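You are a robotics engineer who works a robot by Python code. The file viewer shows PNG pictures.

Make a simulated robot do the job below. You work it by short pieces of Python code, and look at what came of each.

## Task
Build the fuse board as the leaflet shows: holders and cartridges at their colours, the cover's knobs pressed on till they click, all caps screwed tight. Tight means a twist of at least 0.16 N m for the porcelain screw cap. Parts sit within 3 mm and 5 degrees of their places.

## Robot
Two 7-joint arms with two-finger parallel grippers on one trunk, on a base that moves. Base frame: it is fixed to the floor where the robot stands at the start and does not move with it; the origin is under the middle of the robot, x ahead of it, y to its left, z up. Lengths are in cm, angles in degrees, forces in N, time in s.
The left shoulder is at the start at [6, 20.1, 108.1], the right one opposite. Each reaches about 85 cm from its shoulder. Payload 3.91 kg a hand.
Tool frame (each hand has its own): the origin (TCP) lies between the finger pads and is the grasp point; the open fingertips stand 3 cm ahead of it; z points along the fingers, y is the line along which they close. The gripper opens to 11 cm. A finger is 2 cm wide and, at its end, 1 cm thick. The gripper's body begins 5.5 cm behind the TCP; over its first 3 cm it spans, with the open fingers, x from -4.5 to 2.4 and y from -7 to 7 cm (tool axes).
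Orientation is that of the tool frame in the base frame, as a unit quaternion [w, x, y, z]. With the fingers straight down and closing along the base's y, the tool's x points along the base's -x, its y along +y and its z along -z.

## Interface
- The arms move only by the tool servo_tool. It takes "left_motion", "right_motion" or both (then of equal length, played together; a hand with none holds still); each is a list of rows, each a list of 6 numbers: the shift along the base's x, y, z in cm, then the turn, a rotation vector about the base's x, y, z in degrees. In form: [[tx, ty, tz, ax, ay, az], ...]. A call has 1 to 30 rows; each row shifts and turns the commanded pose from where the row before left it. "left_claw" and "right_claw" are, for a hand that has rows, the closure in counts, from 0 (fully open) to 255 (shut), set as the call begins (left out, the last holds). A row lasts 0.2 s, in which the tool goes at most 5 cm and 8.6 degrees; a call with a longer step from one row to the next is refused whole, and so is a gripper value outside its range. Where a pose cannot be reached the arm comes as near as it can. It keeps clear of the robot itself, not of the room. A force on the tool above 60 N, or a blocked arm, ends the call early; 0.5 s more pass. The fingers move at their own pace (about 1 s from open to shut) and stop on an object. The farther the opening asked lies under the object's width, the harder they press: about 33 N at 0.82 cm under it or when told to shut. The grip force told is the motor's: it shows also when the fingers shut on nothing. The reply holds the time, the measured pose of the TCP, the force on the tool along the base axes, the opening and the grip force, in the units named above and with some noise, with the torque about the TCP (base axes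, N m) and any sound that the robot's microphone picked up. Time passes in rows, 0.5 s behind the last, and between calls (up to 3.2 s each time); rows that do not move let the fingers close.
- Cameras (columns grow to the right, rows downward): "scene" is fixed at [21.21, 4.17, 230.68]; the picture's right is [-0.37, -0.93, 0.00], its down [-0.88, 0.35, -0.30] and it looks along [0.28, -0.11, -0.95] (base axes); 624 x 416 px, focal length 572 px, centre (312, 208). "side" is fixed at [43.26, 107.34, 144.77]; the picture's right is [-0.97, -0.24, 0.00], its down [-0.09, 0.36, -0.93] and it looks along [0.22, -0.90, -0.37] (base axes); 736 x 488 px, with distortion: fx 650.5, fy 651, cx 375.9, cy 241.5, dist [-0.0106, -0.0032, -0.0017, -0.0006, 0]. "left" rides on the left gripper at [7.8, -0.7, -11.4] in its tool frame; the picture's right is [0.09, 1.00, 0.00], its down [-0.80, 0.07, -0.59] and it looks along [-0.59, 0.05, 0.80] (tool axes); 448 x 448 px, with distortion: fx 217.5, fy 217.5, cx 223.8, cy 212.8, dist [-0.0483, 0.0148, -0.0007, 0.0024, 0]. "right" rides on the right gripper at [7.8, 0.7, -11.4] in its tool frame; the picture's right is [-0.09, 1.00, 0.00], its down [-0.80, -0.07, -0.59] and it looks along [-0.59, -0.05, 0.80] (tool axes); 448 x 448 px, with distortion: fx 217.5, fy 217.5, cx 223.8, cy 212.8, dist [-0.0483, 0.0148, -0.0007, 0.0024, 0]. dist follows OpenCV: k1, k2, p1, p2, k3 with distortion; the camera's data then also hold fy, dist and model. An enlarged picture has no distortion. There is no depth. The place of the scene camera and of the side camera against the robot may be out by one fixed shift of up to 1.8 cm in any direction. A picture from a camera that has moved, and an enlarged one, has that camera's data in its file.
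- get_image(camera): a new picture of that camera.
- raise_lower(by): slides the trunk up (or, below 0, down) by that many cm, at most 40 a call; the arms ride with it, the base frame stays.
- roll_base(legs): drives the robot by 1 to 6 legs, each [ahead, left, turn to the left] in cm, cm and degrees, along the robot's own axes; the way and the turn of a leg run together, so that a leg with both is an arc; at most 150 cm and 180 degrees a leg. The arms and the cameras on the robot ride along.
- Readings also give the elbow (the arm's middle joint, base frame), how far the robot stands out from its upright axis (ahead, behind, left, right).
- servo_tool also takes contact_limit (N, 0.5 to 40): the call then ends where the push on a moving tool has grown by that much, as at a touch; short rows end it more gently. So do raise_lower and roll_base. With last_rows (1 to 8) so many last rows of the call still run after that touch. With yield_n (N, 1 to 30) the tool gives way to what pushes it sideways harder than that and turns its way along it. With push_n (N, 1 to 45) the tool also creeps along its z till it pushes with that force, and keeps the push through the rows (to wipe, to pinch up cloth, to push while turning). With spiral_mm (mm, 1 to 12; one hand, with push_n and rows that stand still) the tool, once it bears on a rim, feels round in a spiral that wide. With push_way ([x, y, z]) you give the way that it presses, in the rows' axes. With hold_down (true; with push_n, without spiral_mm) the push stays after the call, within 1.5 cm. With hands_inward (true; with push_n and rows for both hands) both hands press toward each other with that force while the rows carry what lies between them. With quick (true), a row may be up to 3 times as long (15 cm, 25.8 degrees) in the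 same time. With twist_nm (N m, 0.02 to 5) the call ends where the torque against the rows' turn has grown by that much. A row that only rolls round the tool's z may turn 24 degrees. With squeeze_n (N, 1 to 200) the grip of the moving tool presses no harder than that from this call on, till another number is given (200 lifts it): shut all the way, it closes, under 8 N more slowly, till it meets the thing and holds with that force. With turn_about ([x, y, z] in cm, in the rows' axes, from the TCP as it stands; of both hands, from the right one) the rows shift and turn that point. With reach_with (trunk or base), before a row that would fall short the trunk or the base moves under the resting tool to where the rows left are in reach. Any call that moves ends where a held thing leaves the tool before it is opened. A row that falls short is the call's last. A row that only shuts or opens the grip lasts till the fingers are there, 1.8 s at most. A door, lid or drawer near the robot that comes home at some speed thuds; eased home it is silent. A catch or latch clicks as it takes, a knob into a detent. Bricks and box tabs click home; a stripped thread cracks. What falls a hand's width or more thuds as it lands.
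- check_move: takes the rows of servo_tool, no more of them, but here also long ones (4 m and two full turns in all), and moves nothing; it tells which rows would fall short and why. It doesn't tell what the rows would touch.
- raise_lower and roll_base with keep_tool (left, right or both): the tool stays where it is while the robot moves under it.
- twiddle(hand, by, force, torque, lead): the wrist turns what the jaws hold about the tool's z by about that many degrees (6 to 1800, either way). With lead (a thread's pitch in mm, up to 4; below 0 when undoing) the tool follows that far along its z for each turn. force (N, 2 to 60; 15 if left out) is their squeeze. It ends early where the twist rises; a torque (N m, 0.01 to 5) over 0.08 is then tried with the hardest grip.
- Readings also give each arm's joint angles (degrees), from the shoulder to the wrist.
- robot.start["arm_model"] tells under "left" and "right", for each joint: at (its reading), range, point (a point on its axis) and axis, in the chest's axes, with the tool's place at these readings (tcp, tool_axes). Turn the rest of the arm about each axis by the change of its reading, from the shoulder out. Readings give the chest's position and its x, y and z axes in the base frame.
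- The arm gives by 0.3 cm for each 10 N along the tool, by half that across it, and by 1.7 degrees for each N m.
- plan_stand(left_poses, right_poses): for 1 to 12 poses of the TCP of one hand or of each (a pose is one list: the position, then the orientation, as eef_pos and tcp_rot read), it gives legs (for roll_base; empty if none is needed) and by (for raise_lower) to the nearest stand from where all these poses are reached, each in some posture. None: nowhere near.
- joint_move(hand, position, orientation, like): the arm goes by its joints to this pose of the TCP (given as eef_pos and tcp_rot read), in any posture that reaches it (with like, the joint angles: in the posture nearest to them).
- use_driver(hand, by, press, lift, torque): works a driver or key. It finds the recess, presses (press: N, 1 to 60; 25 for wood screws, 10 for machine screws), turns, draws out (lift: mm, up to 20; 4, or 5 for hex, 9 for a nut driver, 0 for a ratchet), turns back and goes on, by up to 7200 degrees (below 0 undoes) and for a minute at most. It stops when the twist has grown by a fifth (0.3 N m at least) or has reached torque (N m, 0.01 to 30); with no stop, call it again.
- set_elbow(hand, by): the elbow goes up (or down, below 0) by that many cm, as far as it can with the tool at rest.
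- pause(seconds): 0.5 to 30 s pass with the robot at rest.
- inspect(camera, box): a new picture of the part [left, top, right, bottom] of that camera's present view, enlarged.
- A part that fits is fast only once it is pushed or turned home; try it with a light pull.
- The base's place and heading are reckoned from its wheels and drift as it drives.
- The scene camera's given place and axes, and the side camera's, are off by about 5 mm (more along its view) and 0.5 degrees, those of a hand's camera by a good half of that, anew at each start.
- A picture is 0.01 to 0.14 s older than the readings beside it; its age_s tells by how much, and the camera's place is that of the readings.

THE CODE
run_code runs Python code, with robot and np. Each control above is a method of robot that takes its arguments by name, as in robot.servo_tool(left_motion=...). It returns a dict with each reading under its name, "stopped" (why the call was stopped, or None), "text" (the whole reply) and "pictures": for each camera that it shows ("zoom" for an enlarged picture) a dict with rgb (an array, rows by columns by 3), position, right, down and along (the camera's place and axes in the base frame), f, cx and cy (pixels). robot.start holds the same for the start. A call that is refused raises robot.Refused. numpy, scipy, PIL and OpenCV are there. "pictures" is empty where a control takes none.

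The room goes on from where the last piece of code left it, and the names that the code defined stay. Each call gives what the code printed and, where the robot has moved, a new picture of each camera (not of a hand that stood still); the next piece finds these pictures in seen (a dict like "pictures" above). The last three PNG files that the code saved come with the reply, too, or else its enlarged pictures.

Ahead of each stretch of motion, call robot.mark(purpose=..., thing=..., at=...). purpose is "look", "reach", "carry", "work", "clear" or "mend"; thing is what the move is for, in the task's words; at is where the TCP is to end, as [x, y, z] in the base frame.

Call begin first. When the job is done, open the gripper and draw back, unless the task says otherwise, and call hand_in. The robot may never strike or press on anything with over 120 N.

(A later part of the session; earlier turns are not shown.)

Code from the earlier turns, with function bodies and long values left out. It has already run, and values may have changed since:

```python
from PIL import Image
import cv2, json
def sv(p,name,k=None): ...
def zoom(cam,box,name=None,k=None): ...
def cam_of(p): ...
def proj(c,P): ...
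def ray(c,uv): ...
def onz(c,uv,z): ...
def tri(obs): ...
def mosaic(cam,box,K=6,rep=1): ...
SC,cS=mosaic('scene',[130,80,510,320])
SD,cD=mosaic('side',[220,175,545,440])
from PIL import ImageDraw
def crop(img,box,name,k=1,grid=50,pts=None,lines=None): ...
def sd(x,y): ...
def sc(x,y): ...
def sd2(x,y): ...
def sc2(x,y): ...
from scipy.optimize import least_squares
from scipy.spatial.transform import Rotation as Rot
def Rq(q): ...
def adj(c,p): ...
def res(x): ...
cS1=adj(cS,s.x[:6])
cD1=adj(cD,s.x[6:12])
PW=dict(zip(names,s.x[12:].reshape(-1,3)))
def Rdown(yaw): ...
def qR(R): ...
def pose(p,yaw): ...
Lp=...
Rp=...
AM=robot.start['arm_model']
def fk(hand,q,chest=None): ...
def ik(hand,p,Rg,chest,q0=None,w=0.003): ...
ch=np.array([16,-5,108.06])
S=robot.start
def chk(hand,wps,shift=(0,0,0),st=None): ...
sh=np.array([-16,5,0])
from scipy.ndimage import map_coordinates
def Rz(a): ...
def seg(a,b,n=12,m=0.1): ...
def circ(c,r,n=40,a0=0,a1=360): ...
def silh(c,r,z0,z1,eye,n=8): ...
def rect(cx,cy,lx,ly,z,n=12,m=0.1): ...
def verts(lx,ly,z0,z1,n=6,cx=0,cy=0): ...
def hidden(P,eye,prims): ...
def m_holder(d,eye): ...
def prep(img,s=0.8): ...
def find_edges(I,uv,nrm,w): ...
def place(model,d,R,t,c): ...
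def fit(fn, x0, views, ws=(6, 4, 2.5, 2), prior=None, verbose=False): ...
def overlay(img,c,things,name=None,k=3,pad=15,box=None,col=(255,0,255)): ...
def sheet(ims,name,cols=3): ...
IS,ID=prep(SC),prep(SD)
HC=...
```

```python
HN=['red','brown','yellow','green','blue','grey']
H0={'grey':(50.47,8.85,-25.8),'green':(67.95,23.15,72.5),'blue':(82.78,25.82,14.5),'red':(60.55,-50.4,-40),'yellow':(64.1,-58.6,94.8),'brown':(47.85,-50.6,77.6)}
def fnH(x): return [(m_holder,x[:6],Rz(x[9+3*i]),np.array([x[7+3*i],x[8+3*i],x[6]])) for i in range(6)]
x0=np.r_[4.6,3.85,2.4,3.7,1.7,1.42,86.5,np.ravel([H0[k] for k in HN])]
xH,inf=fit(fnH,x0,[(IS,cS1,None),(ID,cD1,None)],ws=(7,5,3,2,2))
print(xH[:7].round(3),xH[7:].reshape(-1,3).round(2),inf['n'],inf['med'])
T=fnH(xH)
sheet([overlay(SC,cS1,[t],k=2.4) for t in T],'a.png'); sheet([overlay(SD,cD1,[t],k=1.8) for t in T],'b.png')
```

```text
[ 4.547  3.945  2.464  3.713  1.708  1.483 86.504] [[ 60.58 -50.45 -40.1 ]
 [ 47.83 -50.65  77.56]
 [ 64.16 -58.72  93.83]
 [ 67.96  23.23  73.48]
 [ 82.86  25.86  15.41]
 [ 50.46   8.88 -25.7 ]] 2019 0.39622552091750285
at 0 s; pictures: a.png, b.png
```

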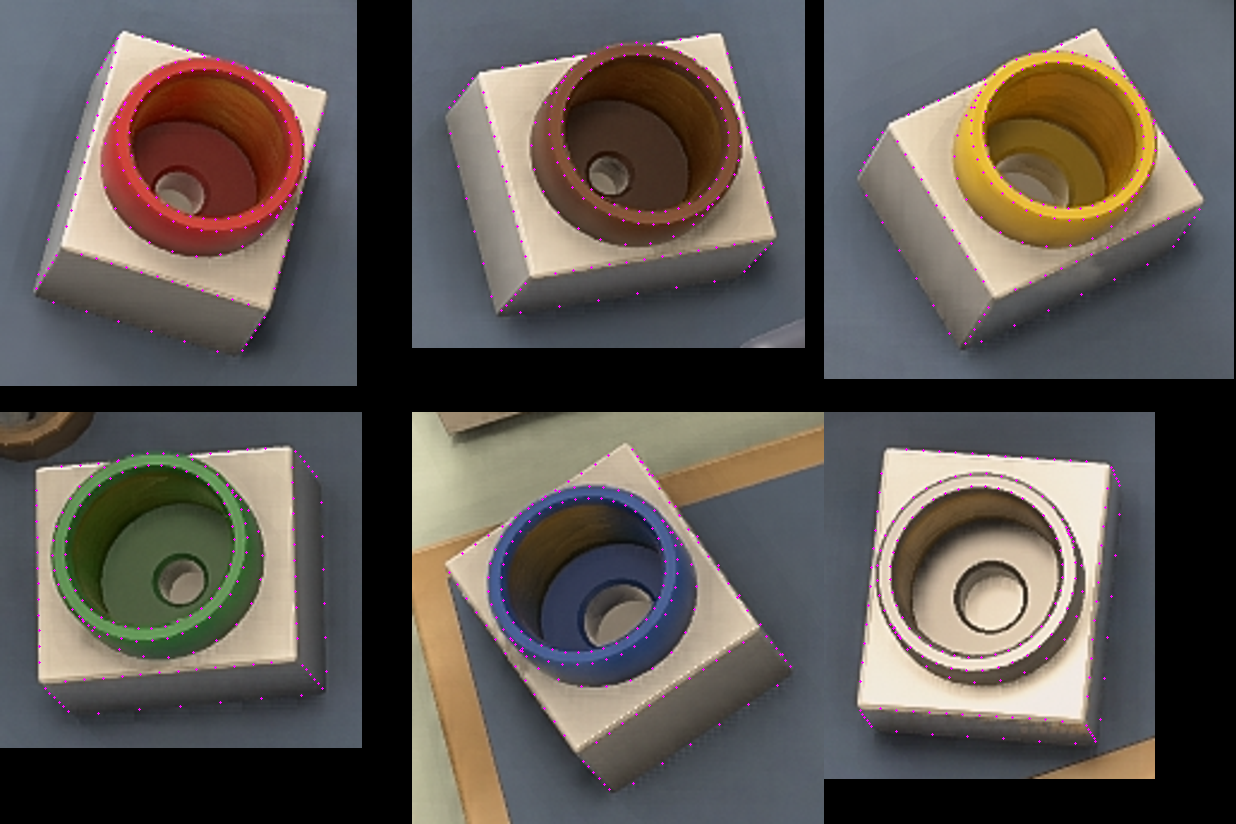

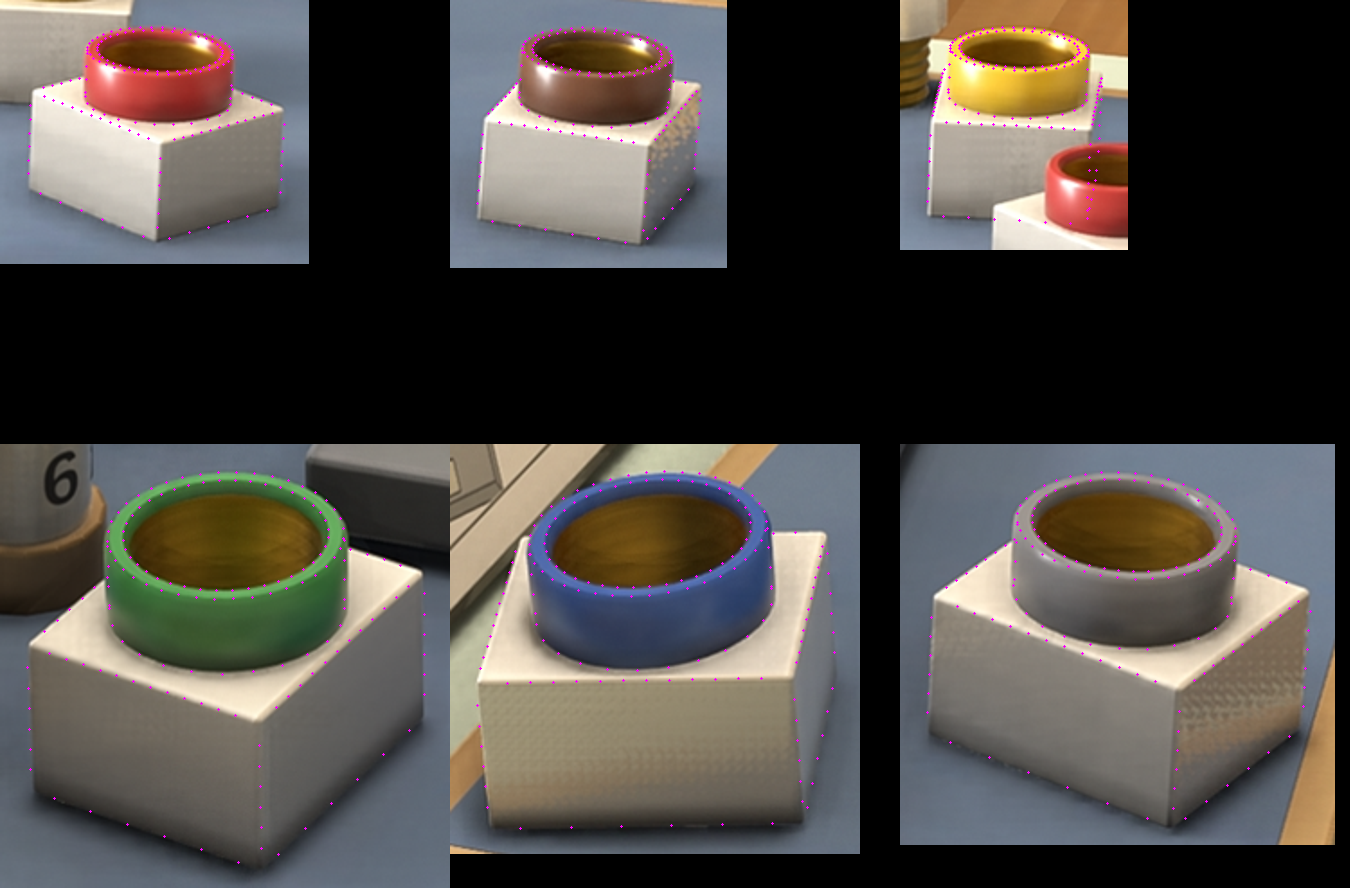

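```python
pl,pr_=PW['pinL'],PW['pinR'];b0=(pl+pr_)/2;byaw=np.degrees(np.arctan2(*(pl-pr_)[[1,0]]))-90;print(b0,byaw)
def toB(P,z=88.12): return Rz(byaw).T@(P-np.r_[b0[:2],z])
def a_(x,y): return (420+x/3.2,830+y/3.2)
def b_(x,y): return (880+x/3.4,770+y/3.4)
for n,a,b in [('out top far-left',a_(286,167),b_(104,610)),('out top far right',a_(637,59),b_(272,353)),('out bot near-left',a_(402,557),b_(732,800)),('out bot near right',a_(753,446),b_(880,522)),('patch',a_(444,577),b_(798,782)),('patch',a_(468,662),b_(937,805)),('patch',a_(731,488),b_(919,553)),('patch',a_(756,571),b_(1053,574)),('pin top',a_(112,349),b_(327,472)),('shoulder',a_(132,378),b_(327,633))]:
    P,e=tri([(cS1,a),(cD1,b)]);print(n,toB(P).round(2),np.round(e[0],3))
for k in['lab0','lab1','lab2','lab3','b0','b1','b2','b3']: print(k,toB(PW[k]).round(2))
crop(SD,[1330,1060,1470,1200],'a.png',5,20)
crop(SD,[1020,340,1150,500],'b.png',5,20)
crop(SD,[500,1030,660,1270],'c.png',4,20)
```

```text
[63.02606728 -4.08283288 92.09473555] -3.8995758319011458
out top far-left [ 2.65 17.38  0.88] 0.019
out top far right [ 2.68 12.51  0.76] 0.02
out bot near-left [-2.79 17.38  0.03] 0.003
out bot near right [-2.77 12.52  0.03] 0.005
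patch [-3.23 16.92  0.02] 0.007
patch [-4.43 16.93  0.02] 0.005
patch [-3.24 12.96  0.04] 0.001
patch [-4.42 12.95  0.03] 0.006
pin top [-0.04 19.9   4.01] 0.005
shoulder [-0.05 19.91  2.53] 0.002
lab0 [-4.73 17.9   0.04]
lab1 [-7.9  17.89  0.04]
lab2 [ -4.69 -17.89   0.04]
lab3 [ -7.86 -17.87   0.04]
b0 [ 3.84 21.78 -0.07]
b1 [-8.49 21.81 -0.12]
b2 [  3.9  -21.72  -0.07]
b3 [ -8.36 -21.75  -0.04]
at 0 s; pictures: a.png, b.png, c.png
```

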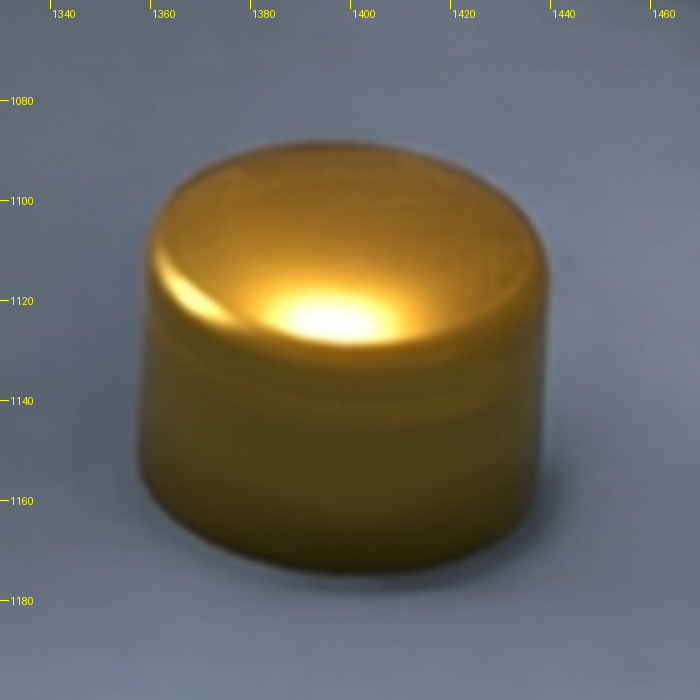

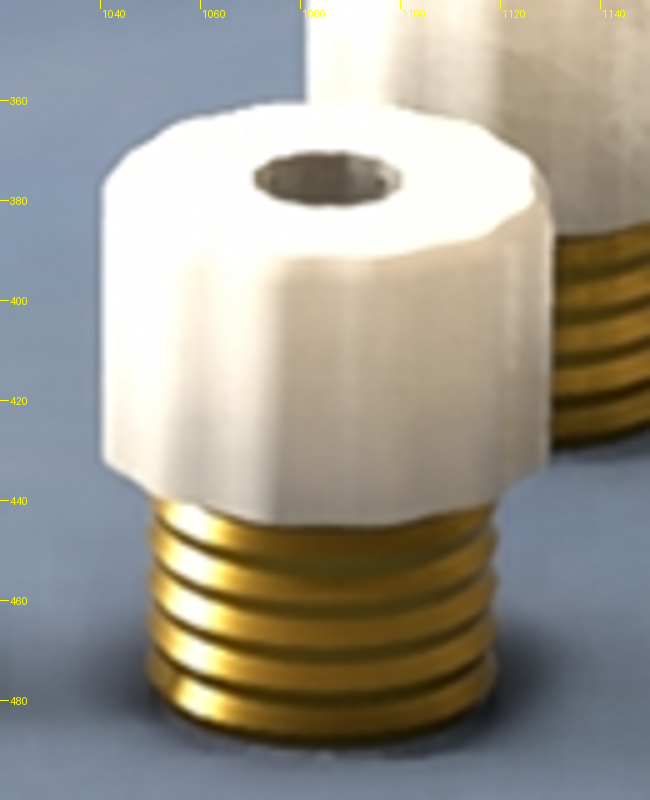

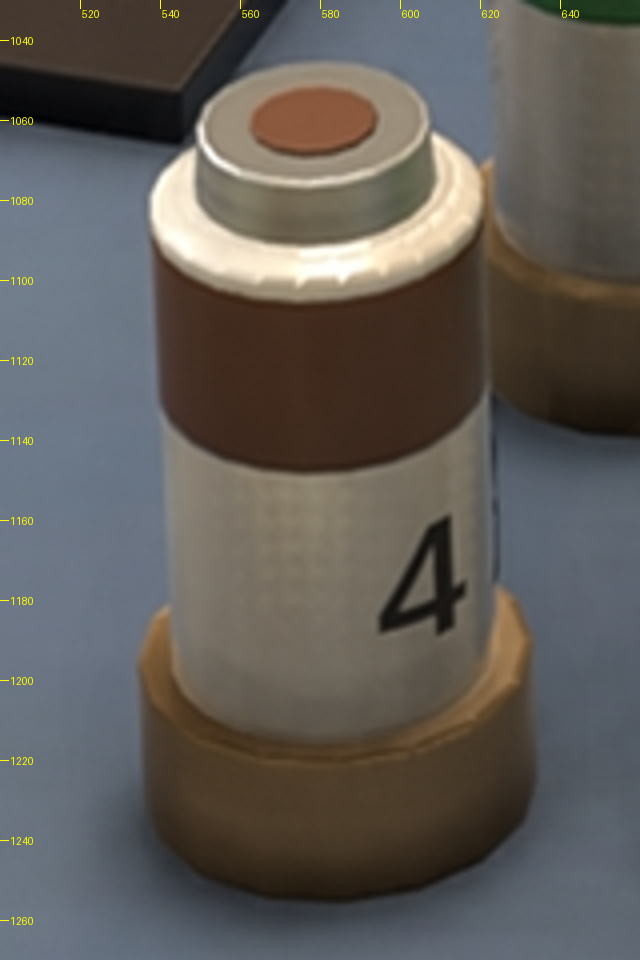

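```python
def m_board(d,eye):
    pitch,ox,oy,hw,ix,iy,px0,px1,pw,lx0,lx1,lw,pin,rp,hp,rs,hs=d
    E=[];pr=[]
    for i in range(6):
        y=(2.5-i)*pitch
        E+=[rect(0,y,ox,oy,hw,8),rect(0,y,ox,oy,0,8),rect(0,y,ix,iy,0,8)]
        if i<5: E+=[rect((px0+px1)/2,y,px1-px0,pw,0.01,5,0.15)]
        pr+=[('b',[-ox/2,y-oy/2,-1],[-ix/2,y+oy/2,hw]),('b',[ix/2,y-oy/2,-1],[ox/2,y+oy/2,hw]),('b',[-ox/2,y-oy/2,-1],[ox/2,y-iy/2,hw]),('b',[-ox/2,y+iy/2,-1],[ox/2,y+oy/2,hw])]
    E+=[seg([lx0,-lw/2,.01],[lx0,lw/2,.01],40,0.02),seg([lx1,-lw/2,.01],[lx1,lw/2,.01],40,0.02),seg([lx0,lw/2,.01],[lx1,lw/2,.01],8),seg([lx0,-lw/2,.01],[lx1,-lw/2,.01],8)]
    for s in(1,-1):
        E+=[silh([0,s*pin],rp,0,hp,eye),circ([0,s*pin,0],rp,16),circ([0,s*pin,hp],rp,16),silh([0,s*pin],rs,hp+0.2,hs-0.1,eye,6)]
        pr+=[('c',[0,s*pin],rp,-1,hp),('c',[0,s*pin],rs,0,hs)]
    return np.vstack(E),pr
dB=[5.77,5.45,4.87,0.8,4.65,4.07,-4.38,-3.19,3.97,-7.85,-4.68,35.78,19.87,0.75,2.5,0.37,4.0]
fnB=lambda x:[(m_board,x[4:],Rz(x[3]),x[:3])]
xB,inf=fit(fnB,np.r_[62.99,-4.07,88.14,byaw,dB],[(IS,cS1,None),(ID,cD1,None)],ws=(3,2,2),prior=lambda x:(x[4:]-dB)/0.3)
print(xB.round(3),inf['n'],inf['med'])
def m_cover(d,eye):
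    lx,ly,th,pitch,R,pin,r=d
    E=[seg([s*lx/2,-ly/2,z],[s*lx/2,ly/2,z],60,0.01) for s in(1,-1) for z in(0,th)]+[seg([-lx/2,s*ly/2,z],[lx/2,s*ly/2,z],12) for s in(1,-1) for z in(0,th)]
    E+=[circ([0,(2.5-i)*pitch,th],R,28) for i in range(6)]+[circ([0,s*pin,th],r,16) for s in(1,-1)]
    return np.vstack(E),[('b',[-lx/2,-ly/2,0],[lx/2,ly/2,th])]
cc=(PW['covh']+PW['covh2'])/2;cy=np.degrees(np.arctan2(*(PW['covh']-PW['covh2'])[[1,0]]))-90
fnC=lambda x:[(m_cover,x[4:],Rz(x[3]),x[:3])]
xC,inf=fit(fnC,np.r_[cc[:2],86.5,cy,5.5,42.8,0.4,5.77,1.85,19.87,0.48],[(IS,cS1,None),(ID,cD1,None)],ws=(4,2,2));print(xC.round(3),inf['n'],inf['med'])
def m_knob(d,eye):
    r,h=d
    E=np.vstack([silh([0,0],r,0,h-0.1,eye),circ([0,0,0],r,32),circ([0,0,h],r,32)])
    return E,[('c',[0,0],r,0,h)]
k0=onz(cS1,(553,1227),87.3);k1=onz(cS1,(1140.5,550),87.3)
fnK=lambda x:[(m_knob,x[:2],np.eye(3),np.r_[x[2+2*i:4+2*i],86.5]) for i in range(2)]
xK,inf=fit(fnK,np.r_[1.1,1.4,k0[:2],k1[:2]],[(IS,cS1,None),(ID,cD1,None)],ws=(6,4,3));print(xK.round(3),inf['n'],inf['med'])
def m_cap(d,eye):
    R,H,h,r,ri=d
    E=np.vstack([silh([0,0],R,h,H,eye),circ([0,0,H],R,32),circ([0,0,h],R,32),circ([0,0,H],ri,24),silh([0,0],r,0,h,eye),circ([0,0,0],r,24)])
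    return E,[('c',[0,0],R,h,H),('c',[0,0],r,0,h+0.1)]
fnP=lambda x:[(m_cap,x[:5],np.eye(3),np.r_[x[5+2*i:7+2*i],86.5]) for i in range(6)]
xP,inf=fit(fnP,np.r_[1.68,4.11,1.9,1.3,0.55,np.ravel([PW['cap%d'%i][:2] for i in range(1,7)])],[(IS,cS1,None),(ID,cD1,None)],ws=(4,3,2));print(xP.round(3),inf['n'],inf['med'])
def m_cart(d,eye):
    R,H,Hb,rt,ri,z1,z2=d
    E=np.vstack([silh([0,0],R,1.4,Hb-0.2,eye,12),circ([0,0,H],rt,24),circ([0,0,H],ri,20),circ([0,0,z1],R,24),circ([0,0,z2],R,24),silh([0,0],rt,Hb+0.05,H,eye,3)])
    return E,[('c',[0,0],R,0.6,Hb),('c',[0,0],rt,0,H)]
CN={'red':'cred','brown':'cbrown','yellow':'cyel','green':'cgreen','blue':'cblue','grey':'cgrey'}
fnT=lambda x:[(m_cart,x[:7],np.eye(3),np.r_[x[7+2*i:9+2*i],86.5]) for i in range(6)]
xT,inf=fit(fnT,np.r_[1.1,5.04,4.55,0.78,0.41,3.0,4.3,np.ravel([PW[CN[k]][:2] for k in HN])],[(IS,cS1,None),(ID,cD1,None)],ws=(4,3,2));print(xT.round(3),inf['n'],inf['med'])
ALL=fnB(xB)+fnC(xC)+fnK(xK)+fnP(xP)+fnT(xT)
overlay(SC,cS1,ALL,'a.png',k=1.2,box=[150,330,1550,1290]);overlay(SD,cD1,ALL,'b.png',k=1.1,box=[340,300,1560,1290])
```

```text
[62.988 -4.053 88.136 -3.832  5.816  5.447  4.804  0.796  4.681  4.256
 -4.384 -3.17   3.942 -7.851 -4.659 35.81  19.896  0.782  2.529  0.379
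  4.   ] 1168 0.19086766260727006
[78.049 -3.91  86.453 -2.91   5.507 42.738  0.436  5.959  1.829 19.896
  0.47 ] 816 0.2587474233056072
[  1.075   1.309  52.438  16.331  71.462 -17.983] 259 0.4677917070213641
[  1.697   4.093   1.959   1.302   0.559  70.172 -27.78   69.841 -33.943
  63.717 -31.799  67.886 -43.172  77.911 -45.617  68.672 -65.464] 1196 0.4621025523495611
code14:11: RuntimeWarning: invalid value encountered in arccos
  d=eye[:2]-np.array(c[:2]);D=np.linalg.norm(d);a=np.arctan2(d[1],d[0]);b=np.arccos(min(r/D,1))
[ 1.05200000e+00  1.41979364e+14  2.21889074e+10 -6.15211448e+13
  5.92037555e+13  3.05000000e+00  4.33800000e+00  7.17050000e+01
  7.60100000e+00  7.27640000e+01  2.48700000e+01  7.09990000e+01
 -3.90500000e+00  7.24100000e+01  1.91130000e+01  7.13520000e+01
  1.84800000e+00  7.20560000e+01  1.33590000e+01] 334 0.13657724520072456
at 0 s; pictures: a.png, b.png
```

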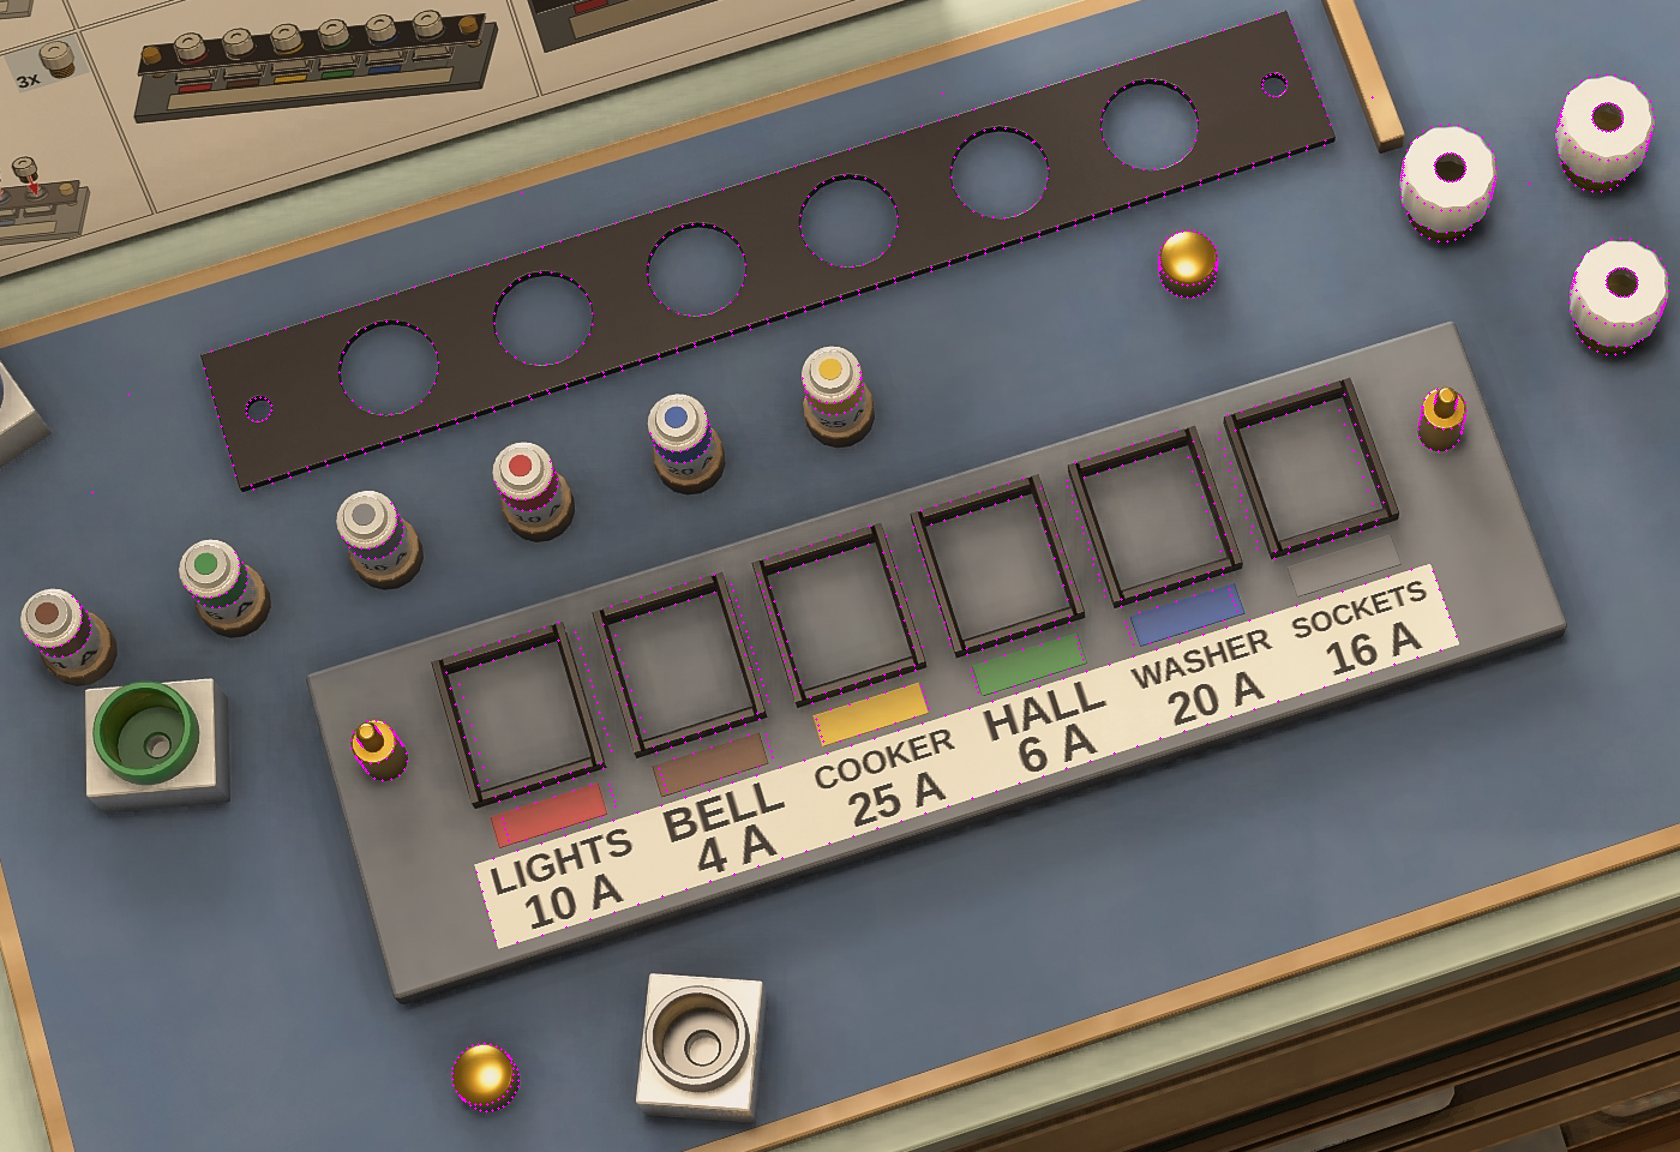

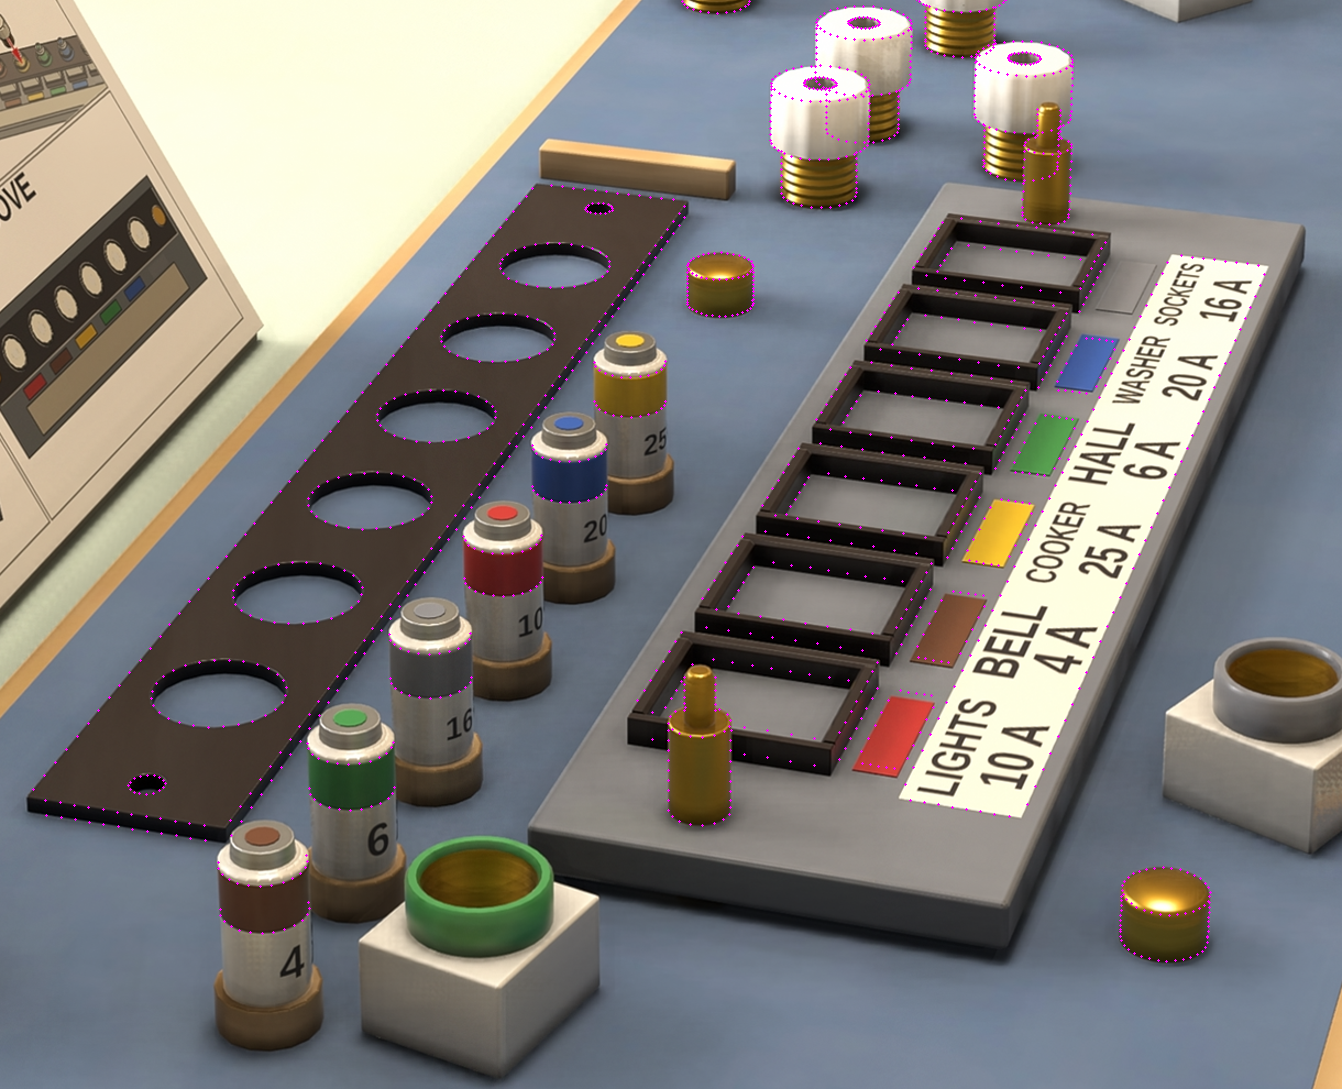

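```python
dB=[5.96,5.45,4.87,0.8,4.68,4.08,-4.38,-3.17,3.97,-7.85,-4.66,35.8,19.89,0.78,2.52,0.38,4.0]
xB,inf=fit(fnB,np.r_[xB[:4],dB],[(IS,cS1,None),(ID,cD1,None)],ws=(3,2,2),prior=lambda x:(x[4:]-dB)/0.3)
print(xB.round(3),inf['n'],inf['med'])
dT=[1.06,5.04,4.55,0.77,0.41,3.05,4.33]
xT,inf=fit(fnT,np.r_[dT,np.ravel([PW[CN[k]][:2] for k in HN])],[(IS,cS1,None),(ID,cD1,None)],ws=(4,3,2),prior=lambda x:(x[:7]-dT)/0.1);print(xT.round(3),inf['n'],inf['med'])
K=1.006; O=np.array([45.,10,150])
def sP(p): return O+K*(np.array(p)-O)
cSW=dict(cS1,position=sP(cS1['position']));cDW=dict(cD1,position=sP(cD1['position']))
def sT(t): return [t[0],np.array(t[1])*K,t[2],sP(t[3])]
W={'board':sT(fnB(xB)[0]),'cover':sT(fnC(xC)[0])}
for i,k in enumerate(HN): W['h_'+k]=sT(fnH(xH)[i]);W['c_'+k]=sT(fnT(xT)[i])
for i in range(6): W['cap%d'%(i+1)]=sT(fnP(xP)[i])
for i in range(2): W['knob%d'%i]=sT(fnK(xK)[i])
def yawof(R): return np.degrees(np.arctan2(R[1,0],R[0,0]))
for k,v in W.items(): print(k,v[3].round(2),round(yawof(v[2]),2), v[1].round(2) if k in('board','cover','h_red','c_red','cap1','knob0') else '')
ZL=zoom('left',[0,130,230,300]);ZR=zoom('right',[290,150,448,310]);ZR2=zoom('right',[90,140,250,260])
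ims=[overlay(z['rgb'],cam_of(z),list(W.values()),k=2,box=[0,0,448,448]) for z in(ZL,ZR,ZR2)]
for n,i in zip('abc',ims): i.save(n+'.png')
```

```text
[62.991 -4.054 88.128 -3.831  5.968  5.45   4.902  0.79   4.681  4.089
 -4.385 -3.171  4.018 -7.852 -4.66  35.809 19.897  0.781  2.546  0.379
  4.   ] 1334 0.16047478537142412
[ 1.049  5.012  4.55   0.754  0.41   3.049  4.338 71.705  7.603 72.763
 24.873 71.    -3.908 72.406 19.119 71.354  1.847 72.057 13.359] 1215 0.2867071089103662
board [63.1  -4.14 87.76] -3.83 [ 6.    5.48  4.93  0.79  4.71  4.11 -4.41 -3.19  4.04 -7.9  -4.69 36.02
 20.02  0.79  2.56  0.38  4.02]
cover [78.25 -3.99 86.07] -2.91 [ 5.54 42.99  0.44  6.    1.84 20.02  0.47]
h_red [ 60.67 -50.81  86.12] -40.1 [4.57 3.97 2.48 3.74 1.72 1.49]
c_red [71.87  7.59 86.12] 0.0 [1.06 5.04 4.58 0.76 0.41 3.07 4.36]
h_brown [ 47.85 -51.01  86.12] 77.56 
c_brown [72.93 24.96 86.12] 0.0 
h_yellow [ 64.27 -59.13  86.12] 93.83 
c_yellow [71.16 -3.99 86.12] 0.0 
h_green [68.1  23.3  86.12] 73.48 
c_green [72.57 19.17 86.12] 0.0 
h_blue [83.09 25.95 86.12] 15.41 
c_blue [71.51  1.8  86.12] 0.0 
h_grey [50.5   8.87 86.12] -25.7 
c_grey [72.22 13.38 86.12] 0.0 
cap1 [ 70.32 -28.01  86.12] 0.0 [1.71 4.12 1.97 1.31 0.56]
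cap2 [ 69.99 -34.21  86.12] 0.0 
cap3 [ 63.83 -32.05  86.12] 0.0 
cap4 [ 68.02 -43.49  86.12] 0.0 
cap5 [ 78.11 -45.95  86.12] 0.0 
cap6 [ 68.81 -65.92  86.12] 0.0 
knob0 [52.48 16.37 86.12] 0.0 [1.08 1.32]
knob1 [ 71.62 -18.15  86.12] 0.0
at 0 s; pictures: a.png, b.png, c.png
```

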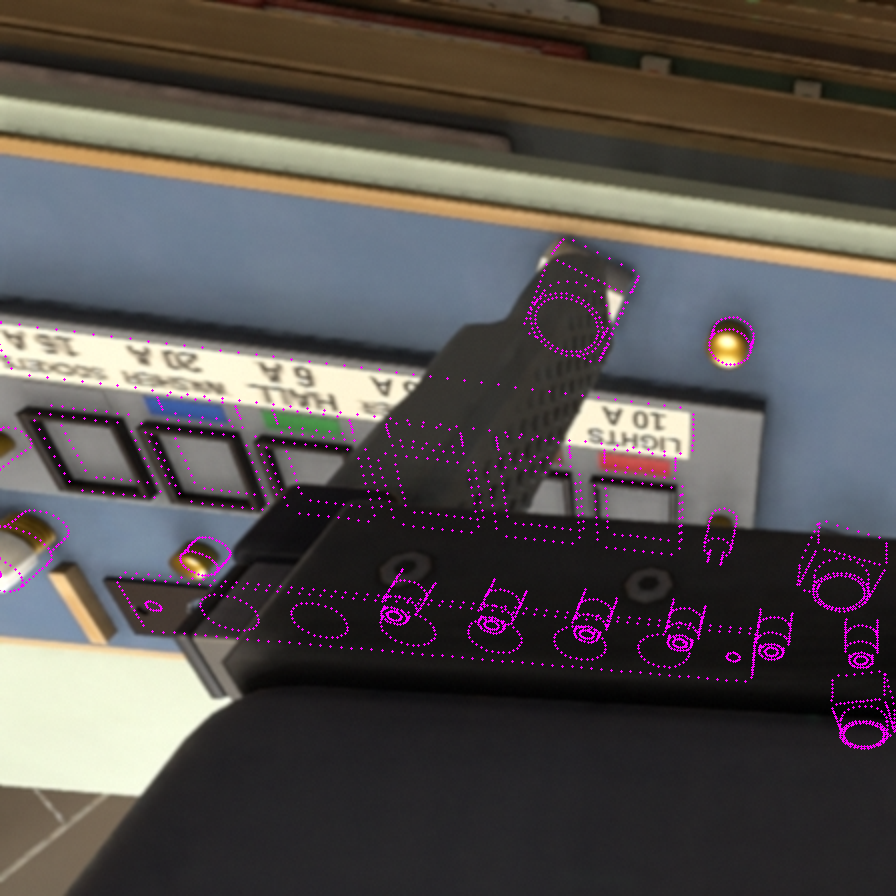

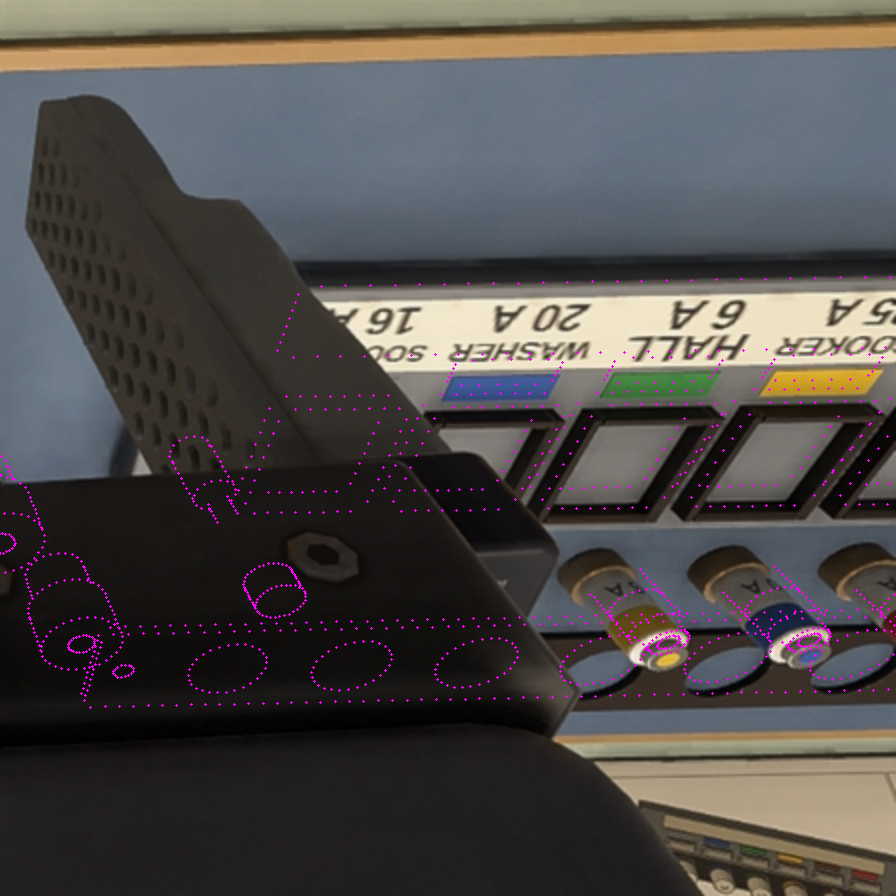

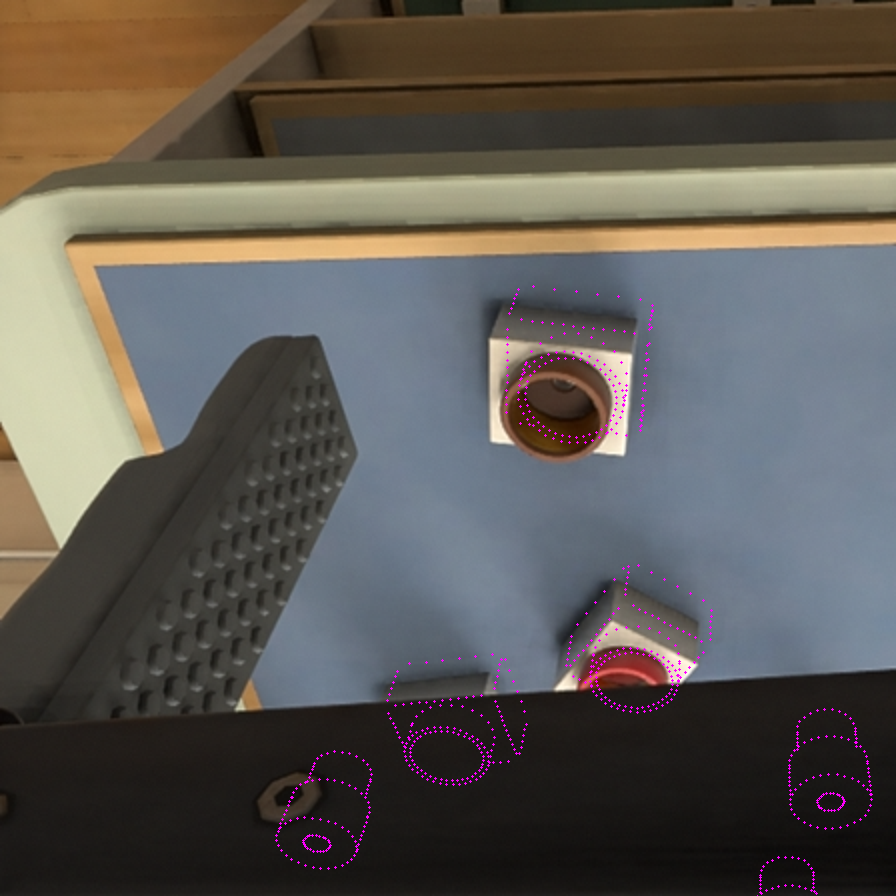

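```python
robot.mark(purpose='reach',thing='red holder',at=[60.7,-50.8,90.5])
r=robot.roll_base(legs=[[16,-5,0]])
print(r['text']); S=r
```

```text
t: 1.8
left_eef_pos: [53.89, 17.7, 113.37]
left_tcp_rot: [-0.001, 0.0, 1.0, 0.001]
left_wrist_force: [0.1, 0.0, 0.7]
left_torque: [-0.03, 0.0, 0.01]
left_grip_width: 11.0
left_grasp_force: 0.0
left_joint angles: [-12.5, 4.7, -1.5, 101.1, -19.9, 78.8, 15.7]
left_elbow: [24.18, 26.19, 140.17]
right_eef_pos: [51.72, -49.28, 112.16]
right_tcp_rot: [-0.002, 0.001, 1.0, 0.001]
right_wrist_force: [-0.2, 0.1, 0.1]
right_torque: [0.01, 0.03, 0.0]
right_grip_width: 11.0
right_grasp_force: 0.1
right_joint angles: [21.7, 3.6, -3.5, 90.5, -18.3, 77.7, -22.6]
right_elbow: [23.61, -37.32, 139.44]
trunk travel left (down, up): [-52.5, 6.5]
robot x, y, heading: [15.61, -4.88, 0.1]
stands out: [43.0, 28.7, 37.9, 51.2]
chest position: [15.65, -5.04, 108.11]
chest axes: [[1.0, -0.0015, -0.0017], [0.0015, 1.0, 0.0005], [0.0017, -0.0005, 1.0]]
at 2 s; pictures: scene, right, left, side
```

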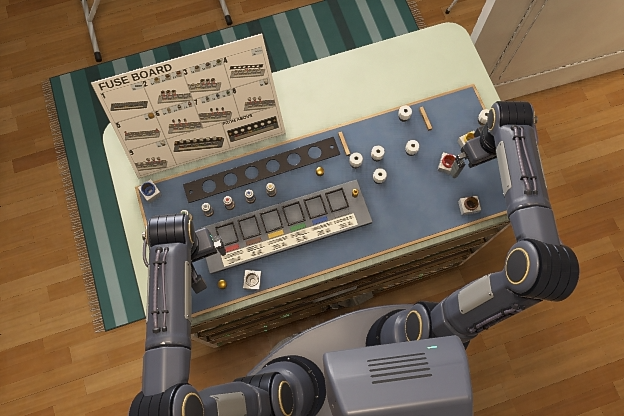

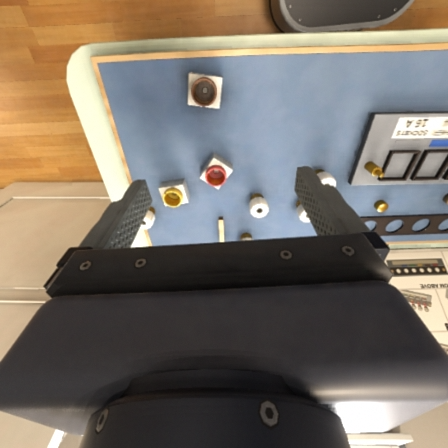

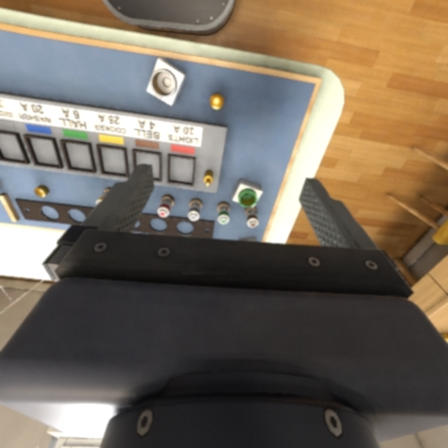

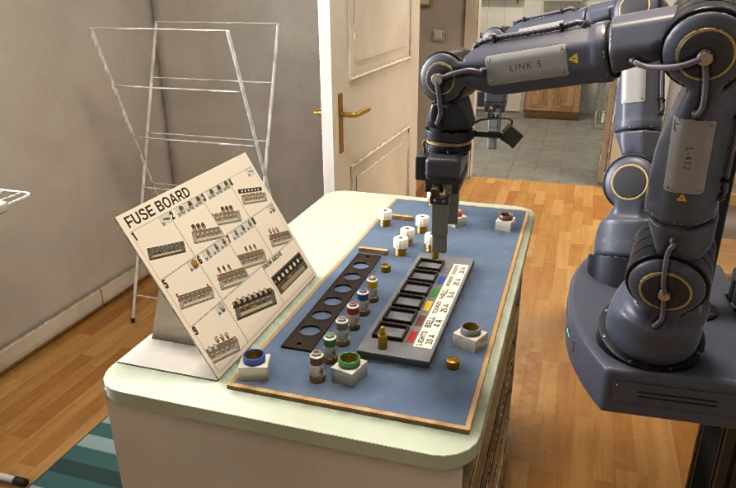

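```python
def hit_box(P,eye,lo,hi,eps=0.03):
    d=eye-P;d=np.where(abs(d)<1e-9,1e-9,d);lo=np.array(lo)+eps;hi=np.array(hi)-eps
    a=(lo-P)/d;b=(hi-P)/d;t0=np.minimum(a,b).max(1);t1=np.maximum(a,b).min(1)
    return (t1>np.maximum(t0,0))&(t0<1)
def hit_cyl(P,eye,c,r,z0,z1,eps=0.03):
    d=eye-P;q=P[:,:2]-np.array(c[:2]);A=(d[:,:2]**2).sum(1)+1e-12;B=(q*d[:,:2]).sum(1);C=(q*q).sum(1)-(r-eps)**2
    D=B*B-A*C;s=np.sqrt(np.maximum(D,0));dz=np.where(abs(d[:,2])<1e-9,1e-9,d[:,2]);a=(z0+eps-P[:,2])/dz;b=(z1-eps-P[:,2])/dz
    t0=np.maximum((-B-s)/A,np.minimum(a,b));t1=np.minimum((-B+s)/A,np.maximum(a,b))
    return (D>0)&(t1>np.maximum(t0,0))&(t0<1)
def hidden(P,eye,prims,eps=0.02):
    h=np.zeros(len(P),bool)
    for pr in prims: h|=hit_box(P,eye,pr[1],pr[2],eps) if pr[0]=='b' else hit_cyl(P,eye,*pr[1:],eps)
    return h
def Rcam(c): 
    M=np.array([c['right'],c['down'],c['along']]).T;U,_,V=np.linalg.svd(M);return U@V
def withpose(c,R,p): return dict(c,position=np.array(p),right=R[:,0],down=R[:,1],along=R[:,2])
def gprims(w):
    L=[('b',[-6,-8,-30],[2.7,8,-5.2])]
    for s in(1,-1):
        for (xw,t,z0,z1) in((1.25,1.4,0,3.25),(1.55,2.9,-6,1.0)):
            y=sorted([s*(w/2-0.25),s*(w/2+t)]);L.append(('b',[-xw,y[0],z0],[xw,y[1],z1]))
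    return L
for h in('left','right'):
    for st,pic in((robot.start,robot.start['pictures'][h]),(S,seen[h])):
        R=Rq(st[h+'_tcp_rot']);print(h,(R.T@(pic['position']-st[h+'_eef_pos'])).round(2),(R.T@Rcam(pic)).T.round(4).tolist())
print(r['pictures'].keys())
for i in range(2):
    print(robot.get_image(camera='right')['pictures']['right']['position'], seen['right']['position'])
```

```text
left [  7.97  -0.82 -11.36] [[0.0846, 0.9964, 0.0018], [-0.8012, 0.0691, -0.5944], [-0.5924, 0.0488, 0.8041]]
left [  7.91  -0.74 -11.25] [[0.0858, 0.9963, 0.0006], [-0.801, 0.0693, -0.5946], [-0.5925, 0.0505, 0.804]]
right [  7.74   0.72 -11.18] [[-0.0868, 0.9962, 0.0005], [-0.8004, -0.0694, -0.5955], [-0.5932, -0.0521, 0.8034]]
right [  7.84   0.74 -11.41] [[-0.0865, 0.9963, 0.0019], [-0.8005, -0.0684, -0.5954], [-0.593, -0.053, 0.8035]]
dict_keys([])
[ 43.93 -48.55 123.6 ] [ 43.93 -48.55 123.6 ]
[ 43.93 -48.55 123.6 ] [ 43.93 -48.55 123.6 ]
at 2 s; pictures: none, as the robot has not moved
```

```python
MP={'left':np.array([7.8,-0.7,-11.4]),'right':np.array([7.8,0.7,-11.4])}
def orth(M): U,_,V=np.linalg.svd(M);return U@V
MR={'left':orth(np.array([[0.0865,0.9962,0],[-0.8012,0.0696,-0.5945],[-0.5922,0.0514,0.8041]]).T),'right':orth(np.array([[-0.0865,0.9962,0],[-0.8012,-0.0696,-0.5945],[-0.5922,-0.0514,0.8041]]).T)}
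def tool_from_cam(h,c):
    R=Rcam(c)@MR[h].T; return c['position']-R@MP[h],R
def grab(h,boxes=((0,10,230,240),(218,10,448,240))):
    out=[]
    for b in boxes:
        z=robot.inspect(camera=h,box=list(b))['pictures']['zoom'];out.append(dict(rgb=z['rgb'],I=prep(z['rgb'],1.0),c=cam_of(z)))
    return out
def world_hidden(P,eye,things,skip):
    h=np.zeros(len(P),bool)
    for k,(m,d,R,t) in things.items():
        if k==skip: continue
        e=R.T@(eye-t);pr=m(d,e)[1]
        if np.min(np.linalg.norm(P-t,axis=1))>(40 if k in('board','cover') else 16): continue
        h|=hidden((P-t)@R,e,pr,-0.05 if k not in('board','cover') else 0.02)
    return h
def pnp(h,G,Rc,pc,w,things,use=None,ws=(14,9,5,3,2),extra=None,sig=(3,3)):
    # Rc,pc: first guess of the camera pose in W. returns refined pose
    x=np.zeros(6);ref=pc+Rc[:,2]*25
    def ps(x):
        D=Rot.from_rotvec(np.radians(x[3:])).as_matrix();return D@Rc,ref+D@(pc-ref)+x[:3]
    for wv in ws:
        R,p=ps(x);Rt=R@MR[h].T;pt=p-Rt@MP[h];PP=[];TT=[]
        for k,th in things.items():
            if use is not None and k not in use: continue
            P,T,E,pr,eye=place(*th,{'position':p});vis=~hidden(E[:,:3],eye,pr)&((P-p)@R[:,2]>3)
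            vis&=~hidden((P-pt)@Rt,MP[h],gprims(w)+(extra or []),0)
            if vis.any(): vis&=~world_hidden(P,p,things,k)
            PP.append(P[vis]);TT.append(T[vis])
        P=np.vstack(PP);T=np.vstack(TT);ob=[]
        for g in G:
            cc=withpose(g['c'],R,p);uv=proj(cc,P);tn=proj(cc,P+T*0.01)-uv;tn/=np.linalg.norm(tn,axis=1)[:,None]+1e-12;n=np.c_[-tn[:,1],tn[:,0]]
            off,ok,gr=find_edges(g['I'],uv,n,wv);ob.append((g['c'],P[ok],(uv+n*off[:,None])[ok],n[ok],np.minimum(gr[ok]/15,1)))
        def f(x):
            R,p=ps(x);return np.concatenate([((proj(withpose(c,R,p),P)-u)*n).sum(1)*wt for c,P,u,n,wt in ob]+[x[:3]/sig[0],x[3:]/sig[1]])
        s=least_squares(f,x,loss='soft_l1' if wv>4 else 'cauchy',f_scale=max(0.5,wv/6));x=s.x
    R,p=ps(x);return R,p,dict(n=len(s.fun),med=round(float(np.median(abs(s.fun))),2),x=x.round(2),ob=ob)
def show(h,G,R,p,w,things,name,k=1.6):
    Rt=R@MR[h].T;pt=p-Rt@MP[h];ims=[]
    for g in G:
        cc=withpose(g['c'],R,p);im=crop(g['rgb'],[0,0,448,448],None,k,0);d=ImageDraw.Draw(im)
        for kk,th in things.items():
            P,T,E,pr,eye=place(*th,cc);vis=~hidden(E[:,:3],eye,pr)&((P-p)@R[:,2]>3)&~hidden((P-pt)@Rt,MP[h],gprims(w),0)
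            for u in proj(cc,P[vis])*k: d.ellipse([u[0]-.8,u[1]-.8,u[0]+.8,u[1]+.8],fill=(255,0,255))
        ims.append(im)
    sheet(ims,name,len(ims))
OBS=[]
for h,n in(('left','a.png'),('right','b.png')):
    G=grab(h);c=G[0]['c'];R,p,inf=pnp(h,G,Rcam(c),c['position']+[-0.4,0.3,0],11,W)
    print(h,inf['n'],inf['med'],inf['x'],(c['position']-p).round(2),np.degrees(Rot.from_matrix(Rcam(c)@R.T).as_rotvec()).round(2))
    show(h,G,R,p,11,W,n);OBS.append(dict(h=h,c=c,R=R,p=p,ob=inf['ob'],G=G))
```

```text
left 1470 0.35 [ 1.09 -0.26 -0.85 -0.32  0.32  0.08] [-0.8  -0.14  0.76] [ 0.32 -0.32 -0.08]
right 947 0.33 [ 0.49  0.23 -0.82  0.14  0.02 -0.16] [-0.1  -0.52  0.81] [-0.14 -0.02  0.16]
at 2 s; pictures: a.png, b.png
```

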